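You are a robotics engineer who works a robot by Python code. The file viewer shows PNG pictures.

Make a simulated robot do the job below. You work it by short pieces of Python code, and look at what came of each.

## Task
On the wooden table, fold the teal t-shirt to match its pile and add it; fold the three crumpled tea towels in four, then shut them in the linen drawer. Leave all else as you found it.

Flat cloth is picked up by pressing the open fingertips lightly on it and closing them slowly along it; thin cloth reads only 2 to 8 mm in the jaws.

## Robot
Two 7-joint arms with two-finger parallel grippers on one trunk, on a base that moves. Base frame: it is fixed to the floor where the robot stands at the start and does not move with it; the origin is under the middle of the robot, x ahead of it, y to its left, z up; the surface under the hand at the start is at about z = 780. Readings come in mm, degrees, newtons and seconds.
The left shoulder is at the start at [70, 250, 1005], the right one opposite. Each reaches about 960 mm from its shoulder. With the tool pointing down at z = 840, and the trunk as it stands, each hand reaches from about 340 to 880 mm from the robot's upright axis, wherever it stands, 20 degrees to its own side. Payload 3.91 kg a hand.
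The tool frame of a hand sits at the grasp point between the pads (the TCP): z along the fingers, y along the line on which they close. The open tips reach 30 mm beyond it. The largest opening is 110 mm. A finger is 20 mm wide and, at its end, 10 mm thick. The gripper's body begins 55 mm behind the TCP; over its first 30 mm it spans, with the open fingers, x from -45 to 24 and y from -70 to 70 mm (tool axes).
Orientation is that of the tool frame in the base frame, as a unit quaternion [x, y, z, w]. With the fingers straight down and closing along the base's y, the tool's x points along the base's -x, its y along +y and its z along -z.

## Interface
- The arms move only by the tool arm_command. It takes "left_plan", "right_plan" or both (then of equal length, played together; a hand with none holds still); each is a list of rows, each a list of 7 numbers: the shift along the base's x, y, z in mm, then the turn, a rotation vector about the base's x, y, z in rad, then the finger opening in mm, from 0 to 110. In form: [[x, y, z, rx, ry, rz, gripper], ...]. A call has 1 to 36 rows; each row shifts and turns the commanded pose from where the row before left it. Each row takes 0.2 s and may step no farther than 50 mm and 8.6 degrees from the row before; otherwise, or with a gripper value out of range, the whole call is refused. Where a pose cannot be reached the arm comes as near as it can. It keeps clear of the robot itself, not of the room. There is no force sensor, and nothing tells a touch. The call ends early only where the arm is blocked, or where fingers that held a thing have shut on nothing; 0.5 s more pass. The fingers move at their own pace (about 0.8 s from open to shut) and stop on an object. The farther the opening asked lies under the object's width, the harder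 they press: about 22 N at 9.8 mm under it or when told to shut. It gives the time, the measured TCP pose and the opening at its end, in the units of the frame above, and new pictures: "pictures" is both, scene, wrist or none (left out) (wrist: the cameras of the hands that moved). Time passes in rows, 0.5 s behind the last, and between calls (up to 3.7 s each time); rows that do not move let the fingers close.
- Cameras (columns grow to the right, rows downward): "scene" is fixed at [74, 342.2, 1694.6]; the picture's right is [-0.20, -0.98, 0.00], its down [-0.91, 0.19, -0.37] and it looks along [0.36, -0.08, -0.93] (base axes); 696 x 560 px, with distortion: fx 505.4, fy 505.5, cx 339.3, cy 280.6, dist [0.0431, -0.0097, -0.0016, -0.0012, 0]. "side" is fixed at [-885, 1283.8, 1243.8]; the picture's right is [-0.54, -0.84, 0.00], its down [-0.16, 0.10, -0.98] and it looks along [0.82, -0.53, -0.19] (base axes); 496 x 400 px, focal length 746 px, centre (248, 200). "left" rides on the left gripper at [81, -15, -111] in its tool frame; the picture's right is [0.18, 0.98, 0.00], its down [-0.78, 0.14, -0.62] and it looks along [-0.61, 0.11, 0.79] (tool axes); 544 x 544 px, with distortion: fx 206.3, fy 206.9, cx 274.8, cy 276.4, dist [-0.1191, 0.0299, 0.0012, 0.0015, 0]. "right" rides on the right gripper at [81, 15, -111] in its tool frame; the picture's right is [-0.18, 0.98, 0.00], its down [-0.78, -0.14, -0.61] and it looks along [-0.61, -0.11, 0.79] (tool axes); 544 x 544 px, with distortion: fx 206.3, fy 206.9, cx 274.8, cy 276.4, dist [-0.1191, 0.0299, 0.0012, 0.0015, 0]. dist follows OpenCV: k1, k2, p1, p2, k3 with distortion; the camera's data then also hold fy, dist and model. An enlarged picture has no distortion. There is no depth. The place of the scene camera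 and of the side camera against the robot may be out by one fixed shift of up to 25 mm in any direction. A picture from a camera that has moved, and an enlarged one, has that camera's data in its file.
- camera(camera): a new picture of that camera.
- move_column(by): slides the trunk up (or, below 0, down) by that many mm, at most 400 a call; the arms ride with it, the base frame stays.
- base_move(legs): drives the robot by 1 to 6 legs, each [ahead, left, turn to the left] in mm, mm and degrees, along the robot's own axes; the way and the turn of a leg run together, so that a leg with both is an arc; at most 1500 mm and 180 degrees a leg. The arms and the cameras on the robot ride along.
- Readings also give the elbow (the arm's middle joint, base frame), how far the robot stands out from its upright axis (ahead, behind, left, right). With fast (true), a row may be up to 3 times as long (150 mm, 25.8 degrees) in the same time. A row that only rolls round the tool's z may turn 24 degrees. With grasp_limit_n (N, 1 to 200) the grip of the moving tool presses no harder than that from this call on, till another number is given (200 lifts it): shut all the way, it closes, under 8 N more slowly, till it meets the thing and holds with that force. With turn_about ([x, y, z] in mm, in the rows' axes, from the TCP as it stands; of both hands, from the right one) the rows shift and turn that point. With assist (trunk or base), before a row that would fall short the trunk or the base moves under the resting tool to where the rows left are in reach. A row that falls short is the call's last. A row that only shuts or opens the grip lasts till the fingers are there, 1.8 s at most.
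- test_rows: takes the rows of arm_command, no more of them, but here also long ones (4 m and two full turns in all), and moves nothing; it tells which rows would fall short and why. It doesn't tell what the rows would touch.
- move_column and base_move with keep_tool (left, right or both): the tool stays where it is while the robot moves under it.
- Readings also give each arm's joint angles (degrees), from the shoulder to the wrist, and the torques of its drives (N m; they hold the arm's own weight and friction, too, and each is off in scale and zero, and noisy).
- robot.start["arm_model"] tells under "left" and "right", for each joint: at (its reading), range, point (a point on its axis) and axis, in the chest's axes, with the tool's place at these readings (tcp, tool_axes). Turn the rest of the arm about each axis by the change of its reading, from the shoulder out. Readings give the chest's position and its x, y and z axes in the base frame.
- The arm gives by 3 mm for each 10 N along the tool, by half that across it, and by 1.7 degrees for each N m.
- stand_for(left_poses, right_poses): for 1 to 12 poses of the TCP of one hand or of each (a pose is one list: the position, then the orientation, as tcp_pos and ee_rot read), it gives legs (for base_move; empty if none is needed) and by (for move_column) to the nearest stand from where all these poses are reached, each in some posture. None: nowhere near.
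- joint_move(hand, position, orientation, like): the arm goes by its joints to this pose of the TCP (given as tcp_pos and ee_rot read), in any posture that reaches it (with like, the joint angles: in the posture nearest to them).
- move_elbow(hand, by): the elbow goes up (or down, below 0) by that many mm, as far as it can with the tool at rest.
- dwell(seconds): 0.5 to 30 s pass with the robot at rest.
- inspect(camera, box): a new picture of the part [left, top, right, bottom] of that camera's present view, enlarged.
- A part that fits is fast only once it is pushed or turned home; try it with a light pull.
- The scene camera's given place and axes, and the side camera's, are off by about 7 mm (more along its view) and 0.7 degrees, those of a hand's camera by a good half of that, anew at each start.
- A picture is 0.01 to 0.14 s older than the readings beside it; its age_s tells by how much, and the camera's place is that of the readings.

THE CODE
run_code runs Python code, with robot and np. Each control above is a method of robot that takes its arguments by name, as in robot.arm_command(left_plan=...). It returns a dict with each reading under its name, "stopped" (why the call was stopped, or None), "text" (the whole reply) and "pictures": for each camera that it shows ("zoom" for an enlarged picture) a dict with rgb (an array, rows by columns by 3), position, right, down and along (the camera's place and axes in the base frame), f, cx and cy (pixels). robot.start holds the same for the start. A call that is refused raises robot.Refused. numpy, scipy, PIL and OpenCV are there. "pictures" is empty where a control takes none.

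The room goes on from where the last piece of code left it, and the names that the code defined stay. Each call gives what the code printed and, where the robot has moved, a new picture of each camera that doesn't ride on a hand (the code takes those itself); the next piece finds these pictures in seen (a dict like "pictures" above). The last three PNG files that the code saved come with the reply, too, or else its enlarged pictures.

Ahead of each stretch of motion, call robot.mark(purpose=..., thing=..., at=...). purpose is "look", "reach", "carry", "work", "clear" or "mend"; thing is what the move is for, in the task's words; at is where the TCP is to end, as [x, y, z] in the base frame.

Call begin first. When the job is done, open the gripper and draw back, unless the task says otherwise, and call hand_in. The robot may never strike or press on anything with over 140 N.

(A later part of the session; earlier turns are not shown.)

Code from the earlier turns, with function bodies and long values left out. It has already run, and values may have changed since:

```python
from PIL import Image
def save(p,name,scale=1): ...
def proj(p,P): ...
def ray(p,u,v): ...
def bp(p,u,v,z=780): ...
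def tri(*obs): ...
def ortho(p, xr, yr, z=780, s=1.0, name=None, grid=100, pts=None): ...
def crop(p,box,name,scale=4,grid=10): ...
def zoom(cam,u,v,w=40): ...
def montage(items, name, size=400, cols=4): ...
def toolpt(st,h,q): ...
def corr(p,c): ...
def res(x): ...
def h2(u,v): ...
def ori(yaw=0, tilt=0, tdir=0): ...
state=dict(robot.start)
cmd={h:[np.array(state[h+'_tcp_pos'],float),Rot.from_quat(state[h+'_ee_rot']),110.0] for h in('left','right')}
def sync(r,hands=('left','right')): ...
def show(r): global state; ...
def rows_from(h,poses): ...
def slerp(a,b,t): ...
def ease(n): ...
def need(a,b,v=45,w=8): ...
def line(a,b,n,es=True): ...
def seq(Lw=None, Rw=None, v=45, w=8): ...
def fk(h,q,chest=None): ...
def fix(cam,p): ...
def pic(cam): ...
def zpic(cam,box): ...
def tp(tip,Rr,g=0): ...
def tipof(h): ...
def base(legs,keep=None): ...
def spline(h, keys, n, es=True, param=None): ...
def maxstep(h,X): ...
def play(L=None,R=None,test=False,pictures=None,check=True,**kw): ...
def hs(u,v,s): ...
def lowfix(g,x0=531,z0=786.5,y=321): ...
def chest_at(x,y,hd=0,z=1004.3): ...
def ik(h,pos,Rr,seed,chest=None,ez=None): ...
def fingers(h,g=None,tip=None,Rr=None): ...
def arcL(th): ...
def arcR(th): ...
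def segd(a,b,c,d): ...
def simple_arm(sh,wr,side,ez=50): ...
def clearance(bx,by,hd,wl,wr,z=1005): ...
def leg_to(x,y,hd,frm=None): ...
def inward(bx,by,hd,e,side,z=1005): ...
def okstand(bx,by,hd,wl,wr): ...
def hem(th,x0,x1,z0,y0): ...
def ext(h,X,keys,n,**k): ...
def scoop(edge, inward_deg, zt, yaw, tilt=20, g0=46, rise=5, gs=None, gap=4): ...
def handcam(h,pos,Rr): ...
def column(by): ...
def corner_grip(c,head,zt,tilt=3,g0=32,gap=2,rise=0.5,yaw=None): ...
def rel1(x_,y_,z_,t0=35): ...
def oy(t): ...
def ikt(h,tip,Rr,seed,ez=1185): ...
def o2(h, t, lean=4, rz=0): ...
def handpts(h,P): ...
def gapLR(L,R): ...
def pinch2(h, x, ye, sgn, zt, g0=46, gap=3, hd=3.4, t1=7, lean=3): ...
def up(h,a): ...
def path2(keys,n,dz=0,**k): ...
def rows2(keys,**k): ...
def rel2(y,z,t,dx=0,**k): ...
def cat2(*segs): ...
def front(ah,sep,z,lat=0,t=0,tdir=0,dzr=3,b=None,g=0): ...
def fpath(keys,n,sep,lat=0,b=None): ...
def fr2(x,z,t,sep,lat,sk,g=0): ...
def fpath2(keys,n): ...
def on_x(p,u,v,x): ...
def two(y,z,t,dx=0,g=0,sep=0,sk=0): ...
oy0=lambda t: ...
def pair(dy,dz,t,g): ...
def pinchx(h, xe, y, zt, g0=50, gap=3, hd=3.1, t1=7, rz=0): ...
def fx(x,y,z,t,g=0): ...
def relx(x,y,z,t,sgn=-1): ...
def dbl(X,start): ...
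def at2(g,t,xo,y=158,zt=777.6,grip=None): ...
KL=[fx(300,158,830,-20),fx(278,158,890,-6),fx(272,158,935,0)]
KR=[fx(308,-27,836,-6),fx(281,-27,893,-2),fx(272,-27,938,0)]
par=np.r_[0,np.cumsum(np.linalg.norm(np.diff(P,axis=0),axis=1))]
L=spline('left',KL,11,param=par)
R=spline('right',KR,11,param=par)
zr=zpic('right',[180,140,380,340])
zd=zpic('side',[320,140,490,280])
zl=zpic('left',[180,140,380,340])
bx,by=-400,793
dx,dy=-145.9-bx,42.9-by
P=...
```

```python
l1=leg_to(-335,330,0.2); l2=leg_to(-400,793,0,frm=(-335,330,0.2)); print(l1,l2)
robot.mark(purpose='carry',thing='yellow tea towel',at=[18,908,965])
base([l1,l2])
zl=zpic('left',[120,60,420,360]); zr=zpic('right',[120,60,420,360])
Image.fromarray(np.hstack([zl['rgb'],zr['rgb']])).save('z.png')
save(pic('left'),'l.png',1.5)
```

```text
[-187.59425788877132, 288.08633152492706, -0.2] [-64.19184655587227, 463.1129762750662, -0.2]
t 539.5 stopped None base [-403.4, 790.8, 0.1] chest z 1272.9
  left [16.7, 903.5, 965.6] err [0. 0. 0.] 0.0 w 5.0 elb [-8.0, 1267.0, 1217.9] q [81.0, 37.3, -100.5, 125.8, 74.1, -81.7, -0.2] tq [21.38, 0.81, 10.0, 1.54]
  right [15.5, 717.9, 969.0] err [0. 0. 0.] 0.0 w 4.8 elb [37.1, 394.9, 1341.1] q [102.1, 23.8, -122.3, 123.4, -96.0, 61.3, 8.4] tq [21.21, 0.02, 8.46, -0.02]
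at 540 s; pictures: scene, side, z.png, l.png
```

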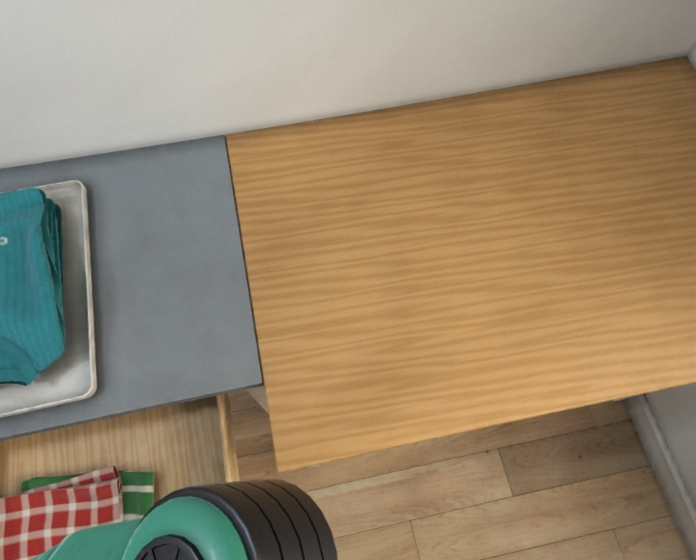

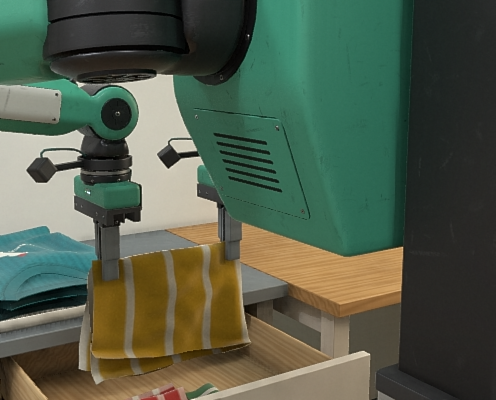

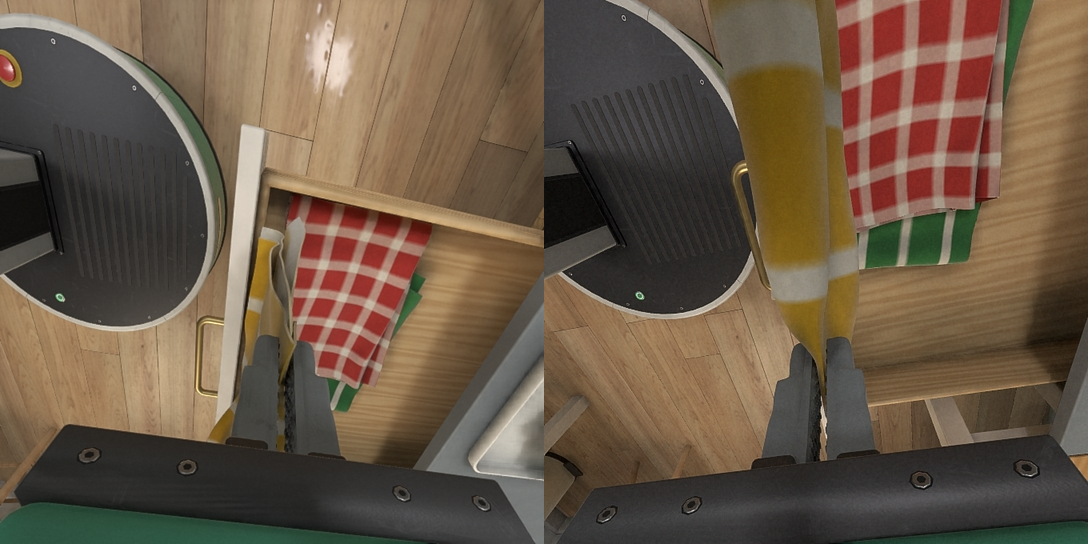

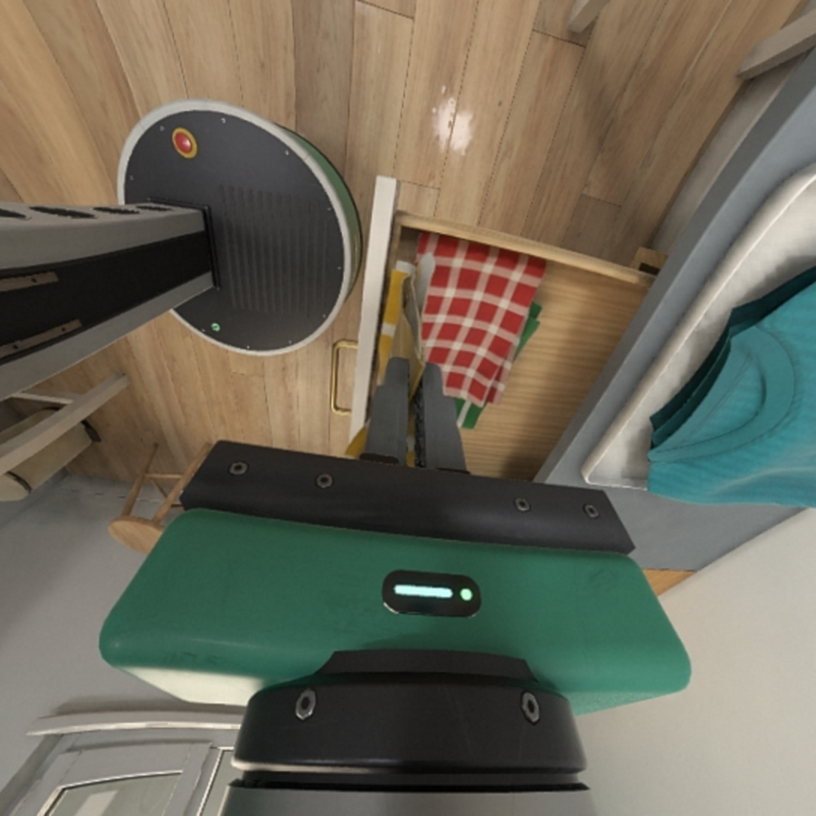

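```python
zd=zpic('side',[50,230,290,400]); save(zd,'d.png',2)
pl=pic('left'); pr=pic('right')
zl=zpic('left',[200,130,400,330]); 
a=ortho(pl,(-80,320),(600,1020),z=672,s=2,name='a.png',grid=50); b=ortho(pr,(-80,320),(600,1020),z=672,s=2,name='b.png',grid=50)
Image.fromarray(np.hstack([np.array(Image.open('a.png')),np.array(Image.open('b.png'))])).save('ab.png')
Image.open('d.png').save('d.png'); save(zl,'z.png',1.5)
```

```text
at 540 s; pictures: ab.png, d.png, z.png
```

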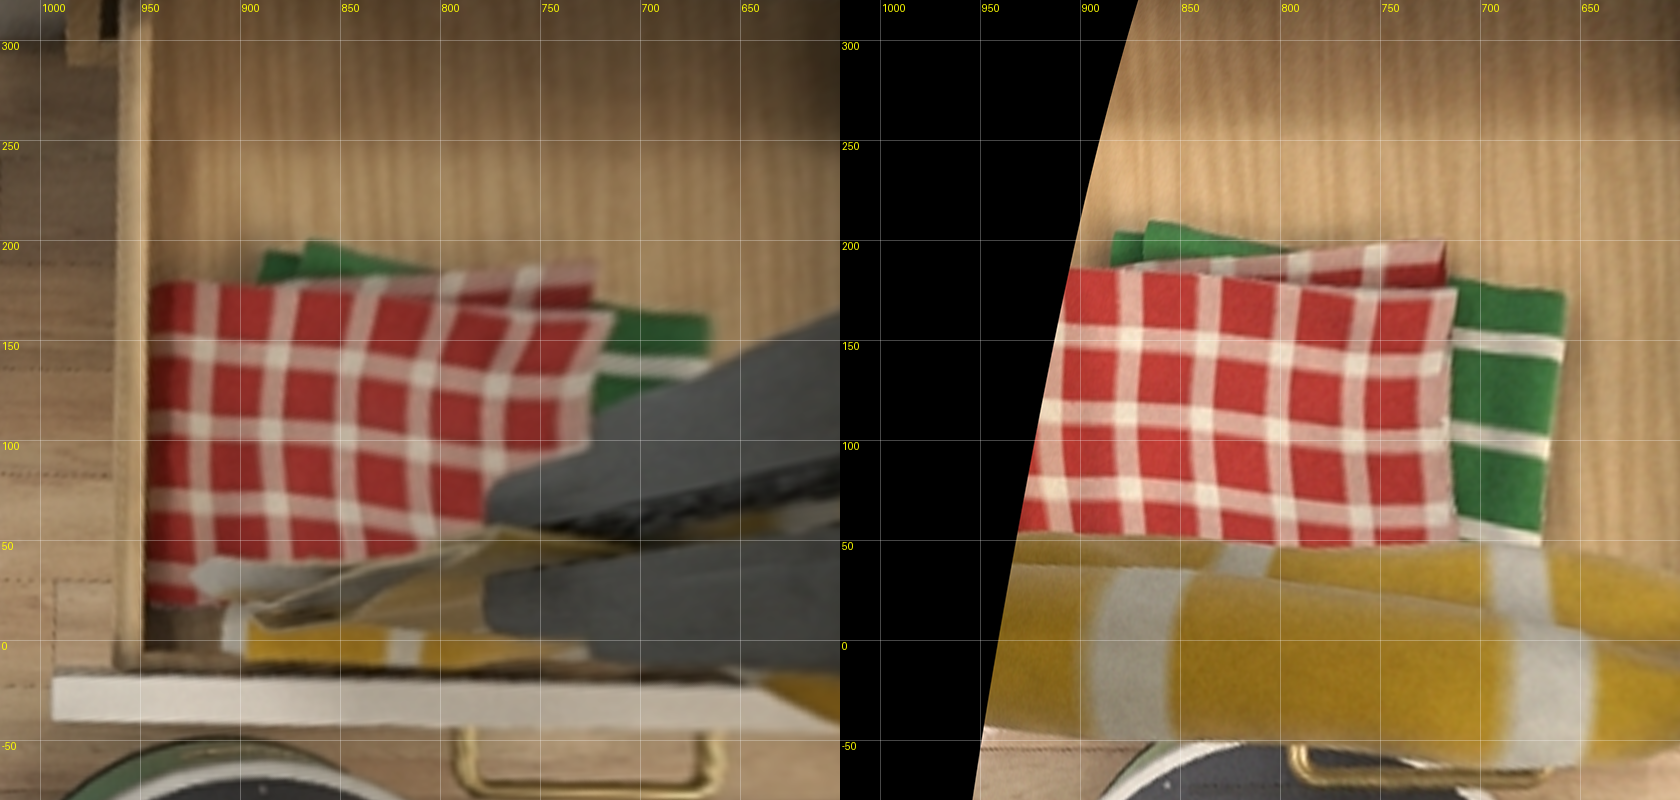

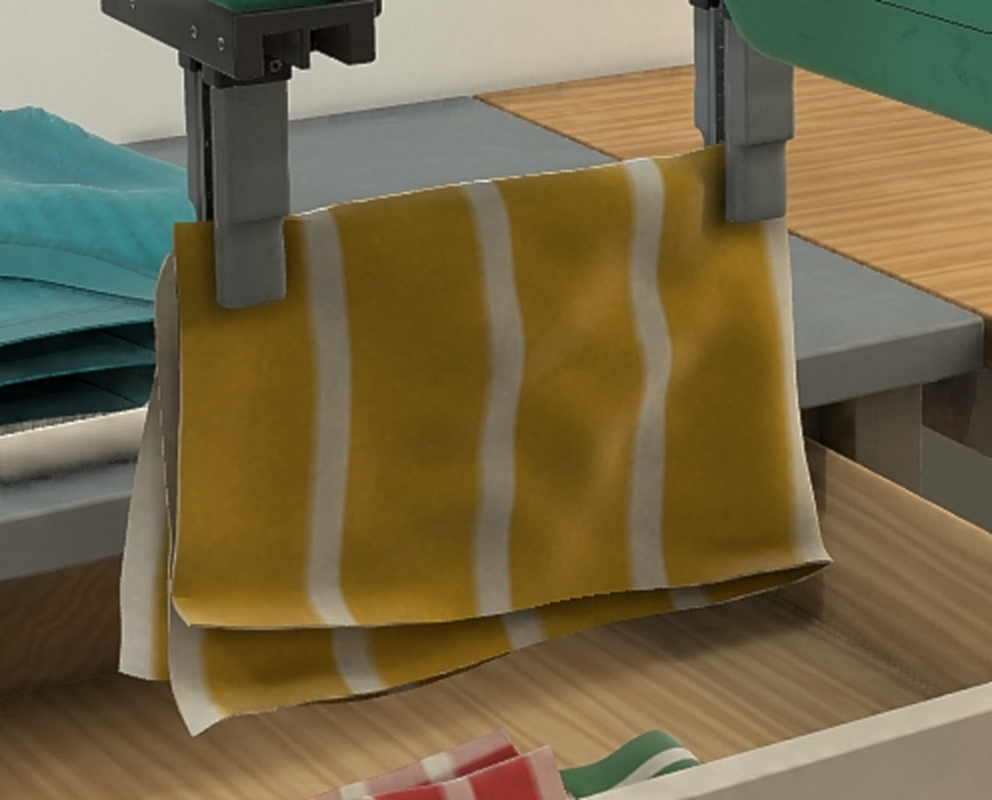

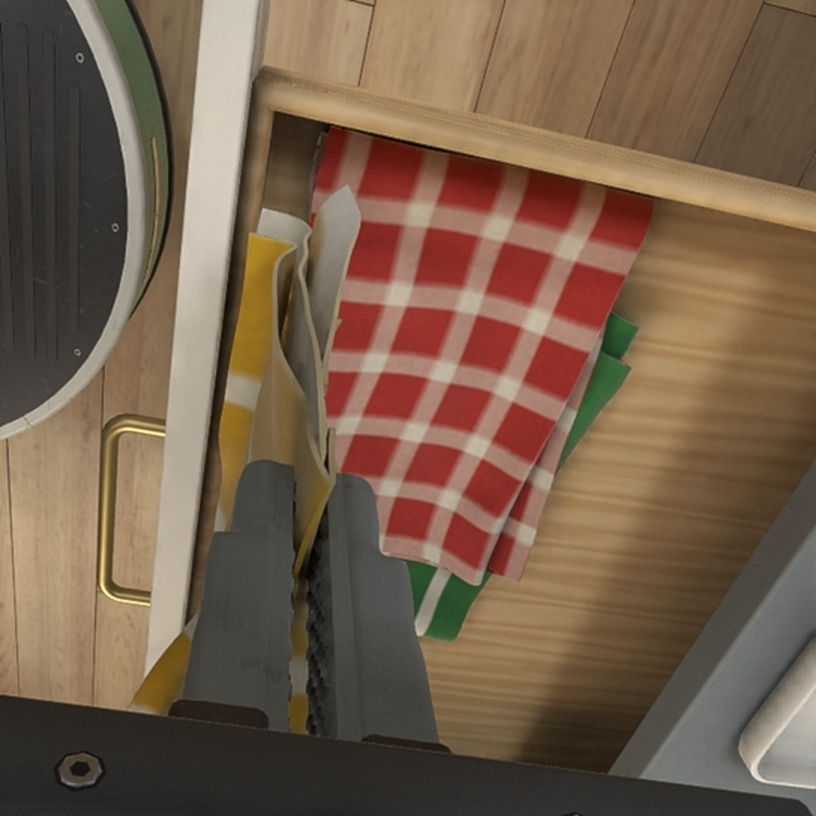

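```python
yl,yr=890.5,705
def dk(x,z,t,g=0,dxr=0): return fx(x,yl,z,t,g),fx(x+dxr,yr,z+3,t,g)
def dpath(keys,n):
    K=[dk(*k) for k in keys]; P=np.array([cmd['left'][0]]+[q[0][0] for q in K]); par=np.r_[0,np.cumsum(np.maximum(np.linalg.norm(np.diff(P,axis=0),axis=1),1))]
    return spline('left',[k[0] for k in K],n,param=par),spline('right',[k[1] for k in K],n,param=par)
L,R=dpath([(42,893,0,0,5),(43,845,0,0,5),(46,815,0,0,2),(63,799,-2),(88,772,-4)],16)
print(gapLR(L,R),maxstep('left',L))
robot.mark(purpose='carry',thing='yellow tea towel',at=[float(v) for v in dk(166,692,-3)[0][0]])
play(L,R)
zl=zpic('left',[150,90,400,340]); zr=zpic('right',[130,60,430,360])
Image.fromarray(np.hstack([zl['rgb'],zr['rgb']])).resize((1632,816),Image.LANCZOS).save('z.png')
save(zpic('side',[30,260,270,400]),'d.png',2)
```

```text
[52, 53, 53, 54, 54, 54, 54, 54, 54, 53, 52, 52, 52, 52, 52, 52] (np.float64(14.0), np.float64(1.1))
t 544.2 stopped None base [-403.4, 790.7, 0.1] chest z 1273.6
  left [89.8, 889.6, 801.8] err [-0.3 -0.9 -0.1] 0.2 w 5.0 elb [-0.0, 1216.0, 1137.0] q [68.5, 28.9, -105.3, 98.2, 69.8, -69.5, -15.0] tq [23.8, 0.84, 9.92, 2.2]
  right [89.8, 704.2, 804.8] err [-0.3 -0.8 -0.1] 0.3 w 4.8 elb [43.9, 410.2, 1214.8] q [82.8, 21.3, -124.6, 97.8, -99.7, 55.2, -9.0] tq [24.55, 0.71, 7.16, 1.66]
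at 544 s; pictures: scene, side, z.png, d.png
```

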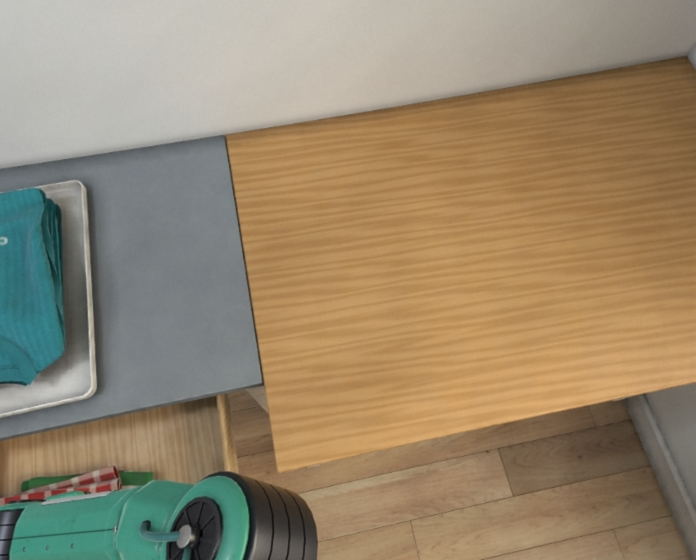

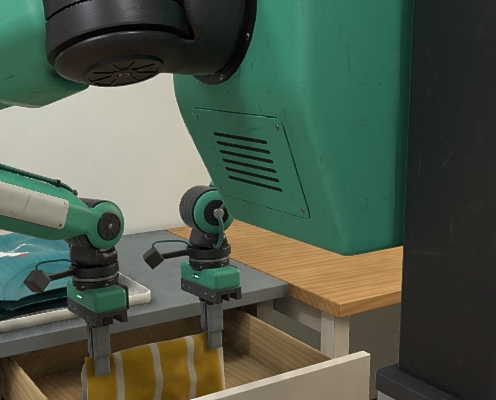

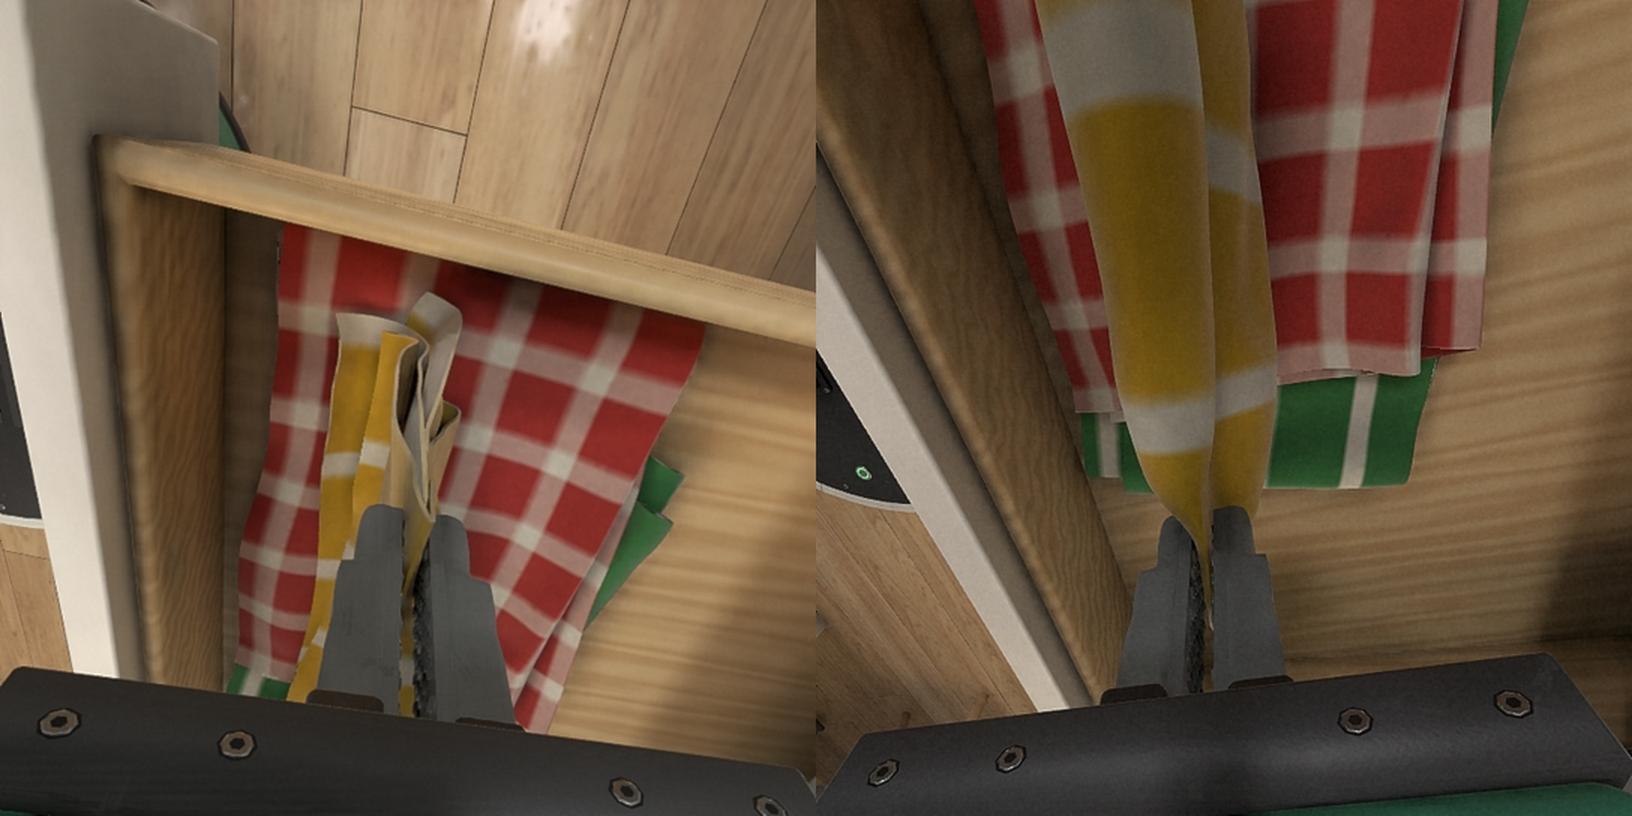

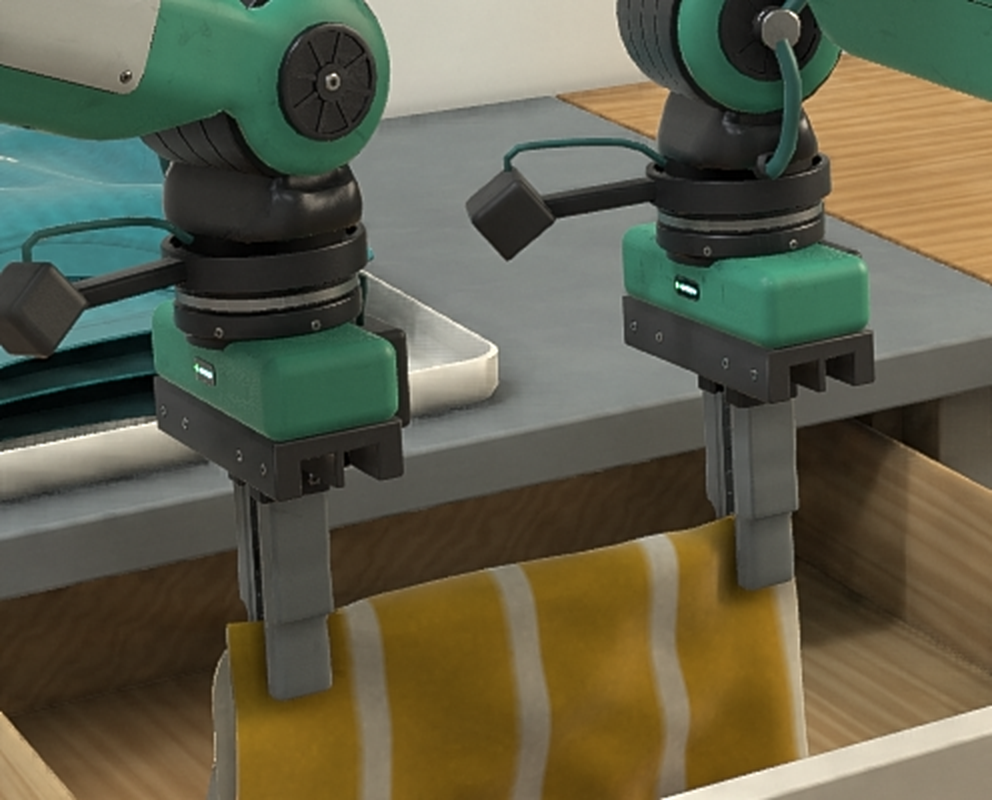

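```python
zl=zpic('left',[235,160,325,260]); save(zl,'z.png',2)
pl=pic('left'); pr=pic('right')
a=ortho(pl,(-30,230),(720,970),z=668,s=3,name='a.png',grid=20); b=ortho(pr,(-30,230),(640,890),z=668,s=3,name='b.png',grid=20)
Image.fromarray(np.hstack([np.array(Image.open('a.png')),np.array(Image.open('b.png'))])).save('ab.png')
Image.open('z.png').save('z.png'); save(pr,'r.png',1.5)
print(pl['position'],pr['position'])
```

```text
[ 81.2   972.432 914.616] [111.886 784.005 911.289]
at 544 s; pictures: ab.png, z.png, r.png
```

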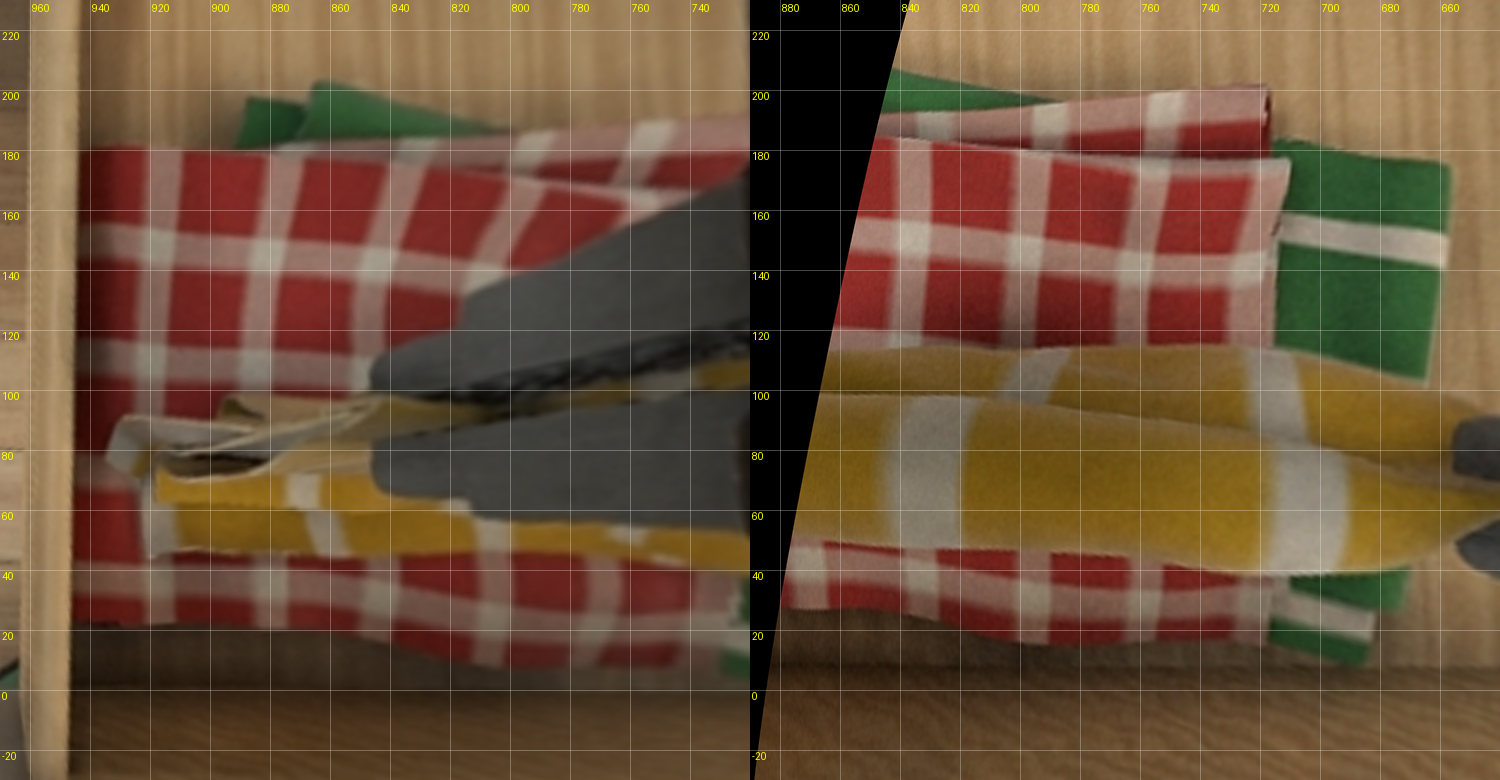

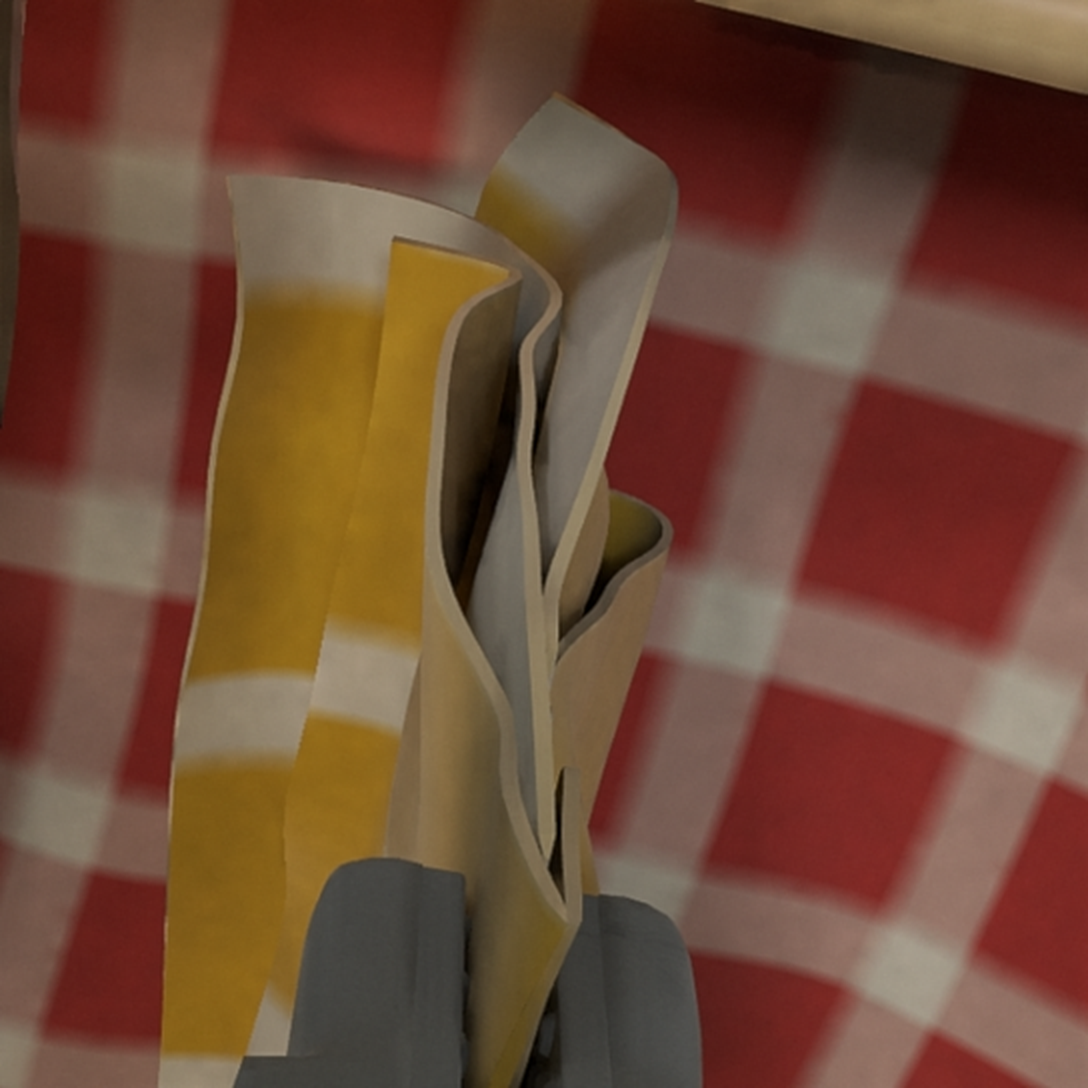

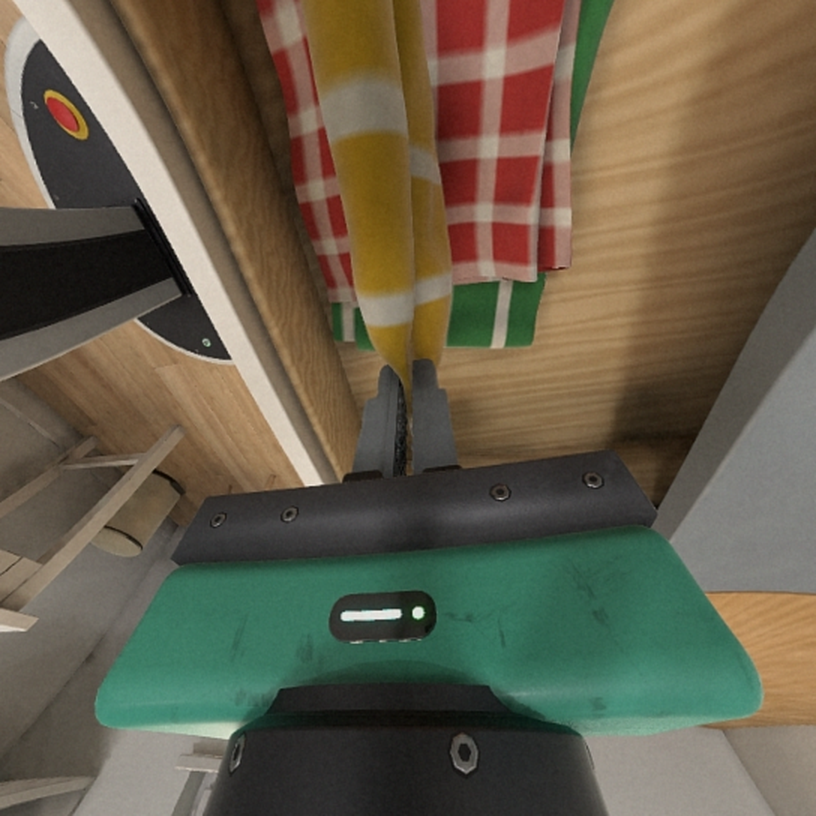

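```python
L,R=dpath([(128,731,-5),(160,699,-6),(172,686,-6)],10)
print(gapLR(L,R),maxstep('left',L))
for h,X in(('left',L),('right',R)): print(handpts(h,X[-1])[:,0].max())
play(L,R)
zl=zpic('left',[130,70,410,350]); zr=zpic('right',[130,70,410,350])
Image.fromarray(np.hstack([zl['rgb'],zr['rgb']])).resize((1632,816),Image.LANCZOS).save('z.png')
pl=pic('left'); pr=pic('right')
a=ortho(pl,(-10,250),(720,970),z=672,s=3,name='a.png',grid=20); b=ortho(pr,(-10,250),(640,890),z=672,s=3,name='b.png',grid=20)
Image.fromarray(np.hstack([np.array(Image.open('a.png')),np.array(Image.open('b.png'))])).save('ab.png'); Image.open('z.png').save('z.png')
save(zpic('side',[0,260,240,400]),'d.png',2)
```

```text
[52, 52, 52, 52, 52, 52, 52, 52, 52, 52] (np.float64(13.5), np.float64(0.3))
253.6373059515593
253.6373059515593
t 546.8 stopped None base [-403.4, 790.7, 0.1] chest z 1272.8
  left [174.4, 889.2, 716.3] err [-0.7 -1.3  0.5] 0.3 w 5.0 elb [7.1, 1151.9, 1094.0] q [62.9, 19.1, -104.0, 69.9, 76.4, -64.1, -33.7] tq [26.31, 0.12, 9.05, 1.12]
  right [175.2, 703.9, 719.4] err [ 0.1 -1.1  0.6] 0.3 w 4.8 elb [39.9, 457.0, 1144.0] q [72.2, 14.4, -121.0, 69.6, -90.1, 54.0, -31.2] tq [25.77, 0.18, 7.47, 0.67]
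at 547 s; pictures: scene, side, ab.png, z.png, d.png
```

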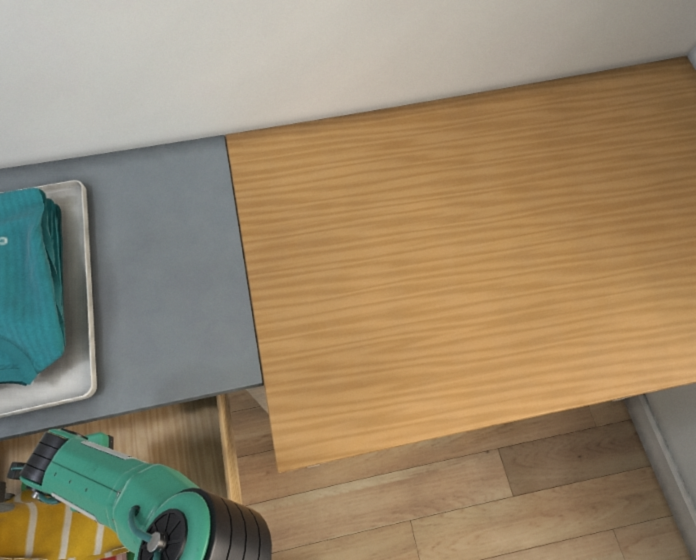

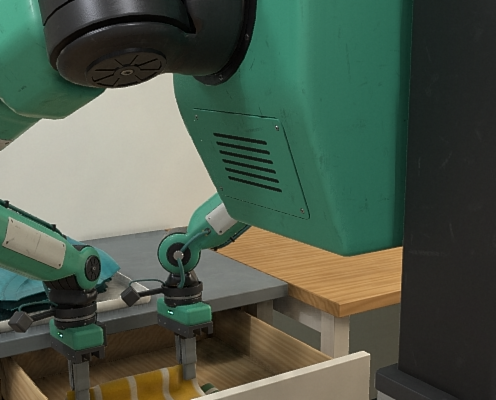

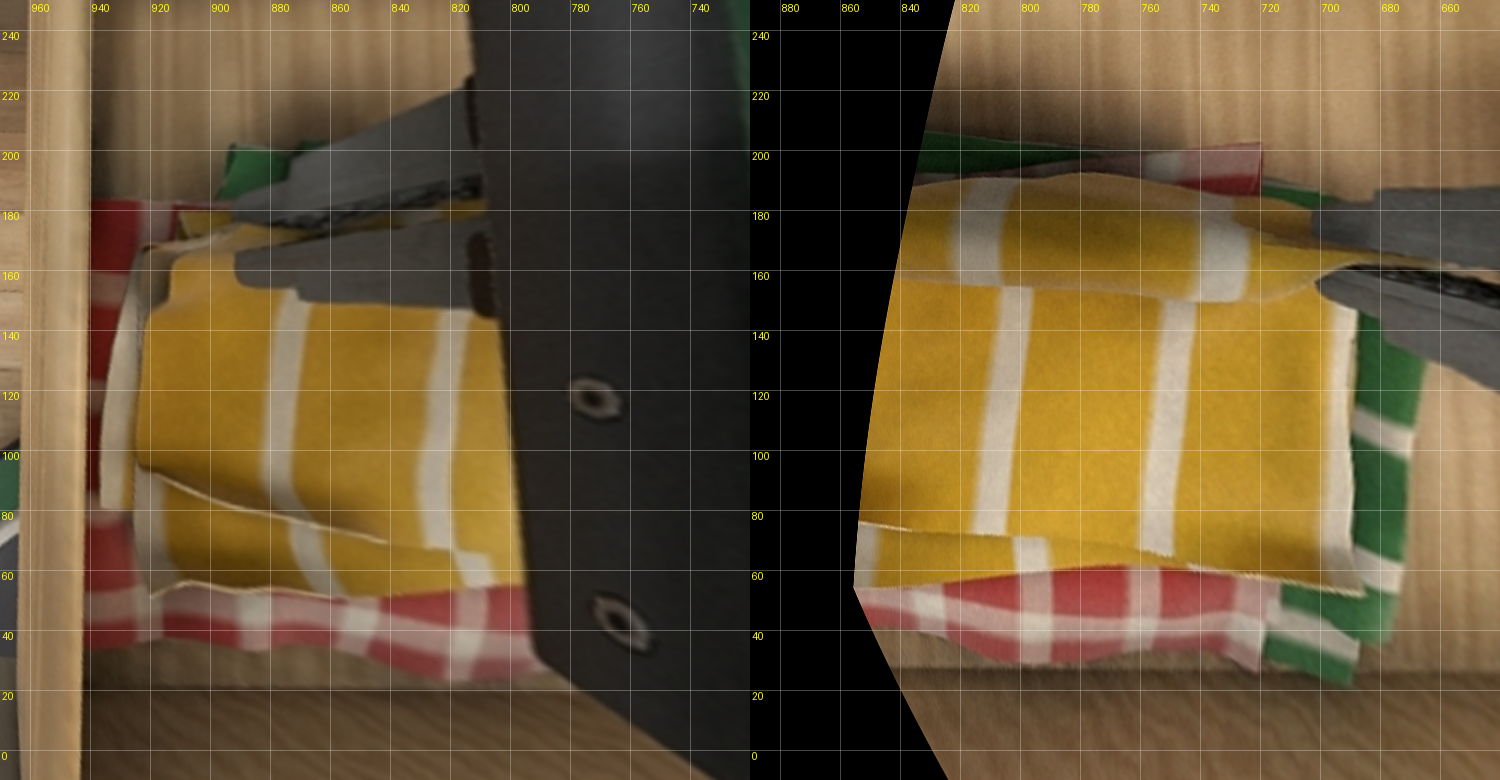

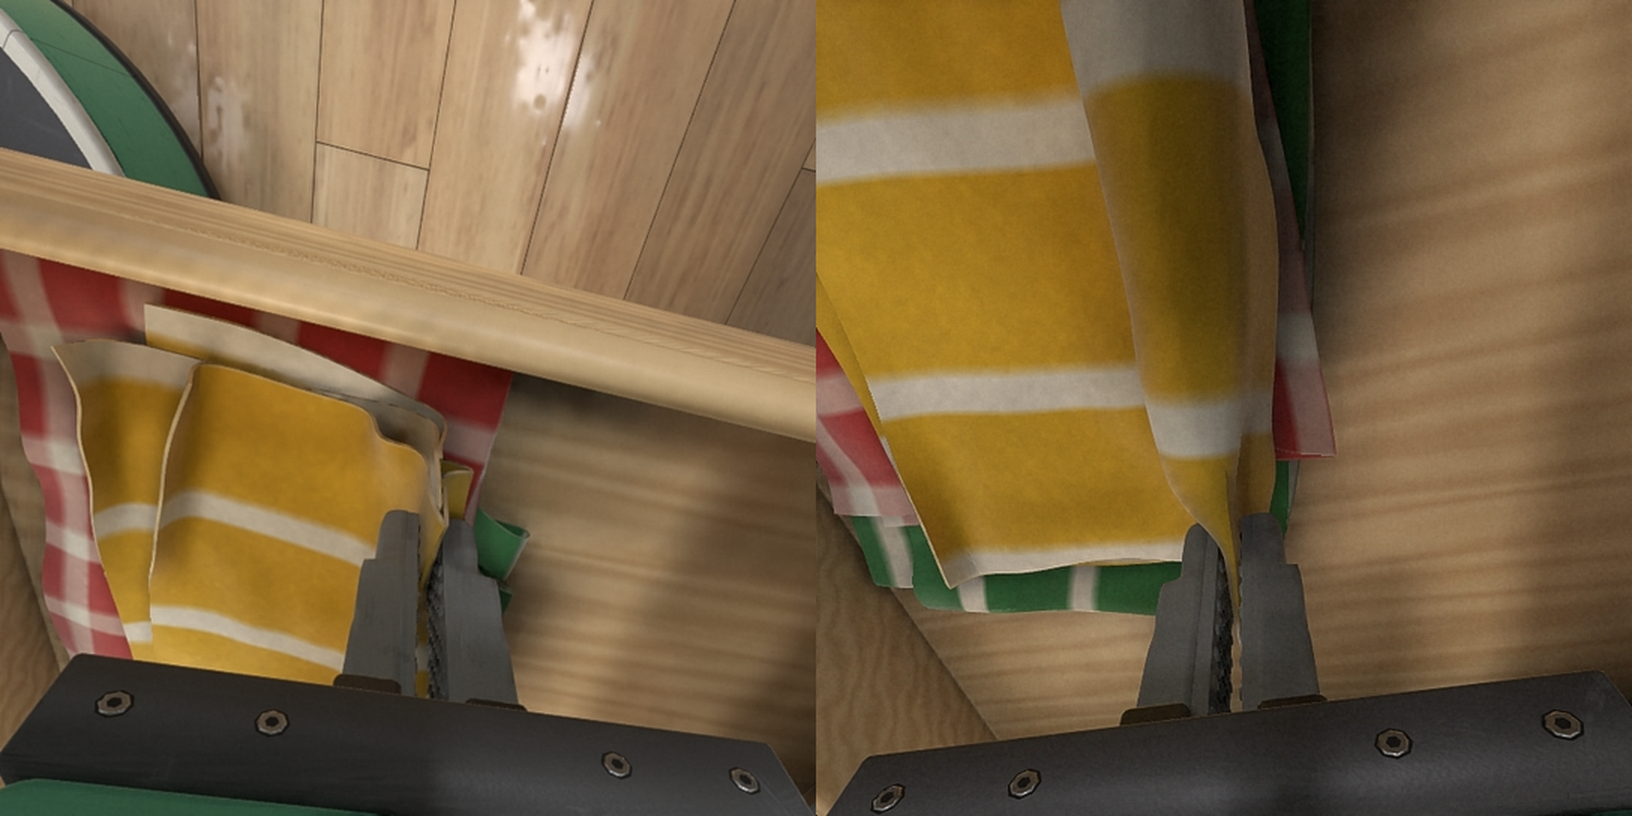

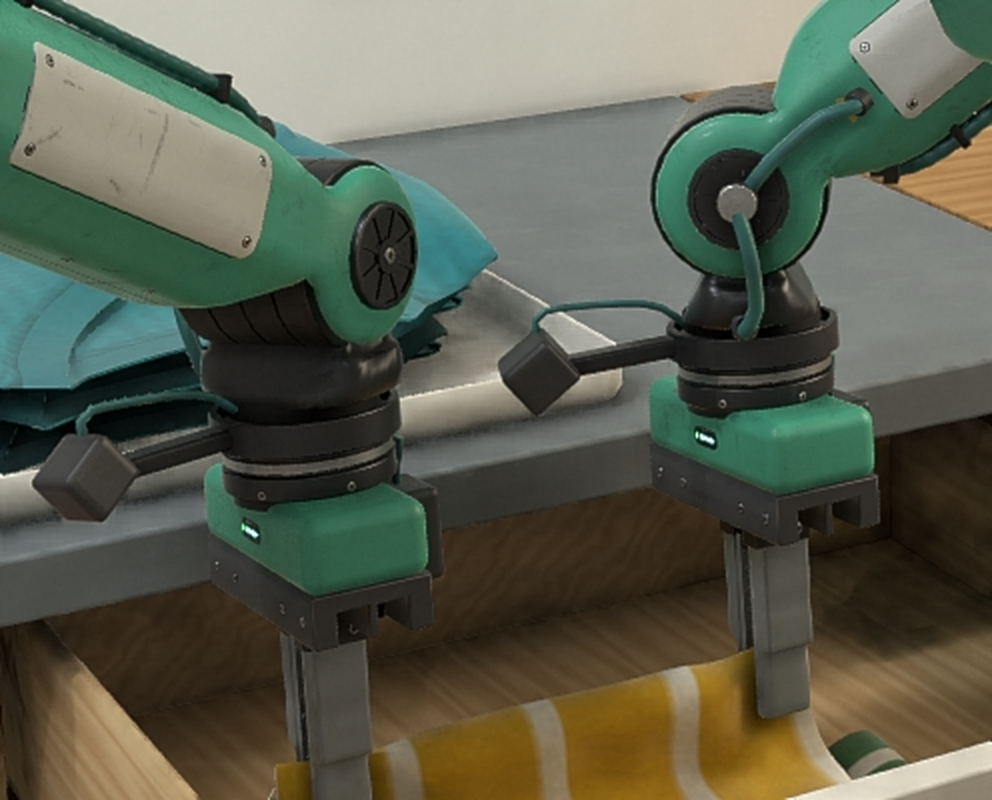

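```python
def nf(x,z,t,g):
    tr=np.radians(t); return dk(x+g/2*np.cos(tr),z+g/2*np.sin(tr),t,g)
keys=[(dk(181,677,-3),3),(dk(186,678,2,16),1),(nf(183,680,10,32),2),(nf(196,680,18,42),2),(nf(210,681,24,42),2),(dk(222,720,24,42),2),(dk(190,790,20,30),4)]
L=[];R=[]; a,b=cmd['left'],cmd['right']
for (kl,kr),n in keys:
    L+=line(a,kl,n,es=False); R+=line(b,kr,n,es=False); a,b=kl,kr
for P in L:
    hp=handpts('left',P); f=np.array(fingers('left',P[2],P[0]+P[1].apply([0,0,30]),P[1]))
    low=hp[hp[:,2]<790]
    print(P[0].round(),'body x',low[:,0].max().round() if len(low) else None,'finger x',f[:,0].max().round(),'z',f[:,2].min().round(),f[:,2].max().round())
print(gapLR(L,R),maxstep('left',L))
robot.mark(purpose='clear',thing='yellow tea towel',at=[float(v) for v in L[-1][0]])
play(L,R)
pl=pic('left'); pr=pic('right')
zl=zpic('left',[120,80,400,360]); zr=zpic('right',[120,40,440,360])
Image.fromarray(np.hstack([zl['rgb'],zr['rgb']])).resize((1632,816),Image.LANCZOS).save('z.png')
a=ortho(pl,(-20,260),(640,970),z=668,s=2.5,name='a.png',grid=50); b=ortho(pr,(-20,260),(640,970),z=668,s=2.5,name='b.png',grid=50)
Image.fromarray(np.hstack([np.array(Image.open('a.png')),np.array(Image.open('b.png'))])).save('ab.png'); Image.open('z.png').save('z.png')
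save(zpic('side',[0,260,240,400]),'d.png',2)
```

```text
[178. 890. 713.] body x 252.0 finger x 185.0 z 682.0 684.0
[180. 890. 710.] body x 256.0 finger x 188.0 z 679.0 681.0
[183. 890. 707.] body x 257.0 finger x 191.0 z 676.0 678.0
[185. 890. 708.] body x 253.0 finger x 204.0 z 677.0 679.0
[189. 890. 710.] body x 253.0 finger x 214.0 z 678.0 683.0
[194. 890. 712.] body x 253.0 finger x 224.0 z 678.0 687.0
[200. 890. 714.] body x 255.0 finger x 235.0 z 678.0 691.0
[207. 890. 715.] body x 256.0 finger x 245.0 z 677.0 696.0
[212. 890. 716.] body x 192.0 finger x 252.0 z 677.0 699.0
[217. 890. 717.] body x 195.0 finger x 258.0 z 677.0 702.0
[213. 890. 732.] body x 191.0 finger x 254.0 z 692.0 717.0
[210. 890. 747.] body x 123.0 finger x 250.0 z 707.0 733.0
[202. 890. 765.] body x 116.0 finger x 241.0 z 726.0 749.0
[195. 890. 783.] body x None finger x 232.0 z 744.0 765.0
[187. 890. 800.] body x None finger x 223.0 z 763.0 782.0
[180. 890. 818.] body x None finger x 213.0 z 781.0 799.0
[52, 52, 52, 52, 52, 52, 52, 52, 52, 52, 52, 52, 52, 52, 52, 52] (np.float64(19.2), np.float64(5.0))
t 550.7 stopped None base [-403.4, 790.7, 0.1] chest z 1272.8
  left [180.1, 889.8, 817.8] err [ 0.4 -0.7 -0.4] 0.1 w 30.5 elb [7.9, 1211.0, 1150.0] q [71.1, 28.0, -107.3, 96.7, 46.9, -63.6, -5.4] tq [25.29, -0.05, 10.48, 1.91]
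  right [180.8, 704.1, 820.9] err [ 1.1 -0.9 -0.3] 0.3 w 30.0 elb [45.1, 410.1, 1217.9] q [83.2, 21.3, -123.9, 96.4, -127.4, 54.5, 5.6] tq [23.96, 0.52, 8.37, 0.34]
at 551 s; pictures: scene, side, ab.png, z.png, d.png
```

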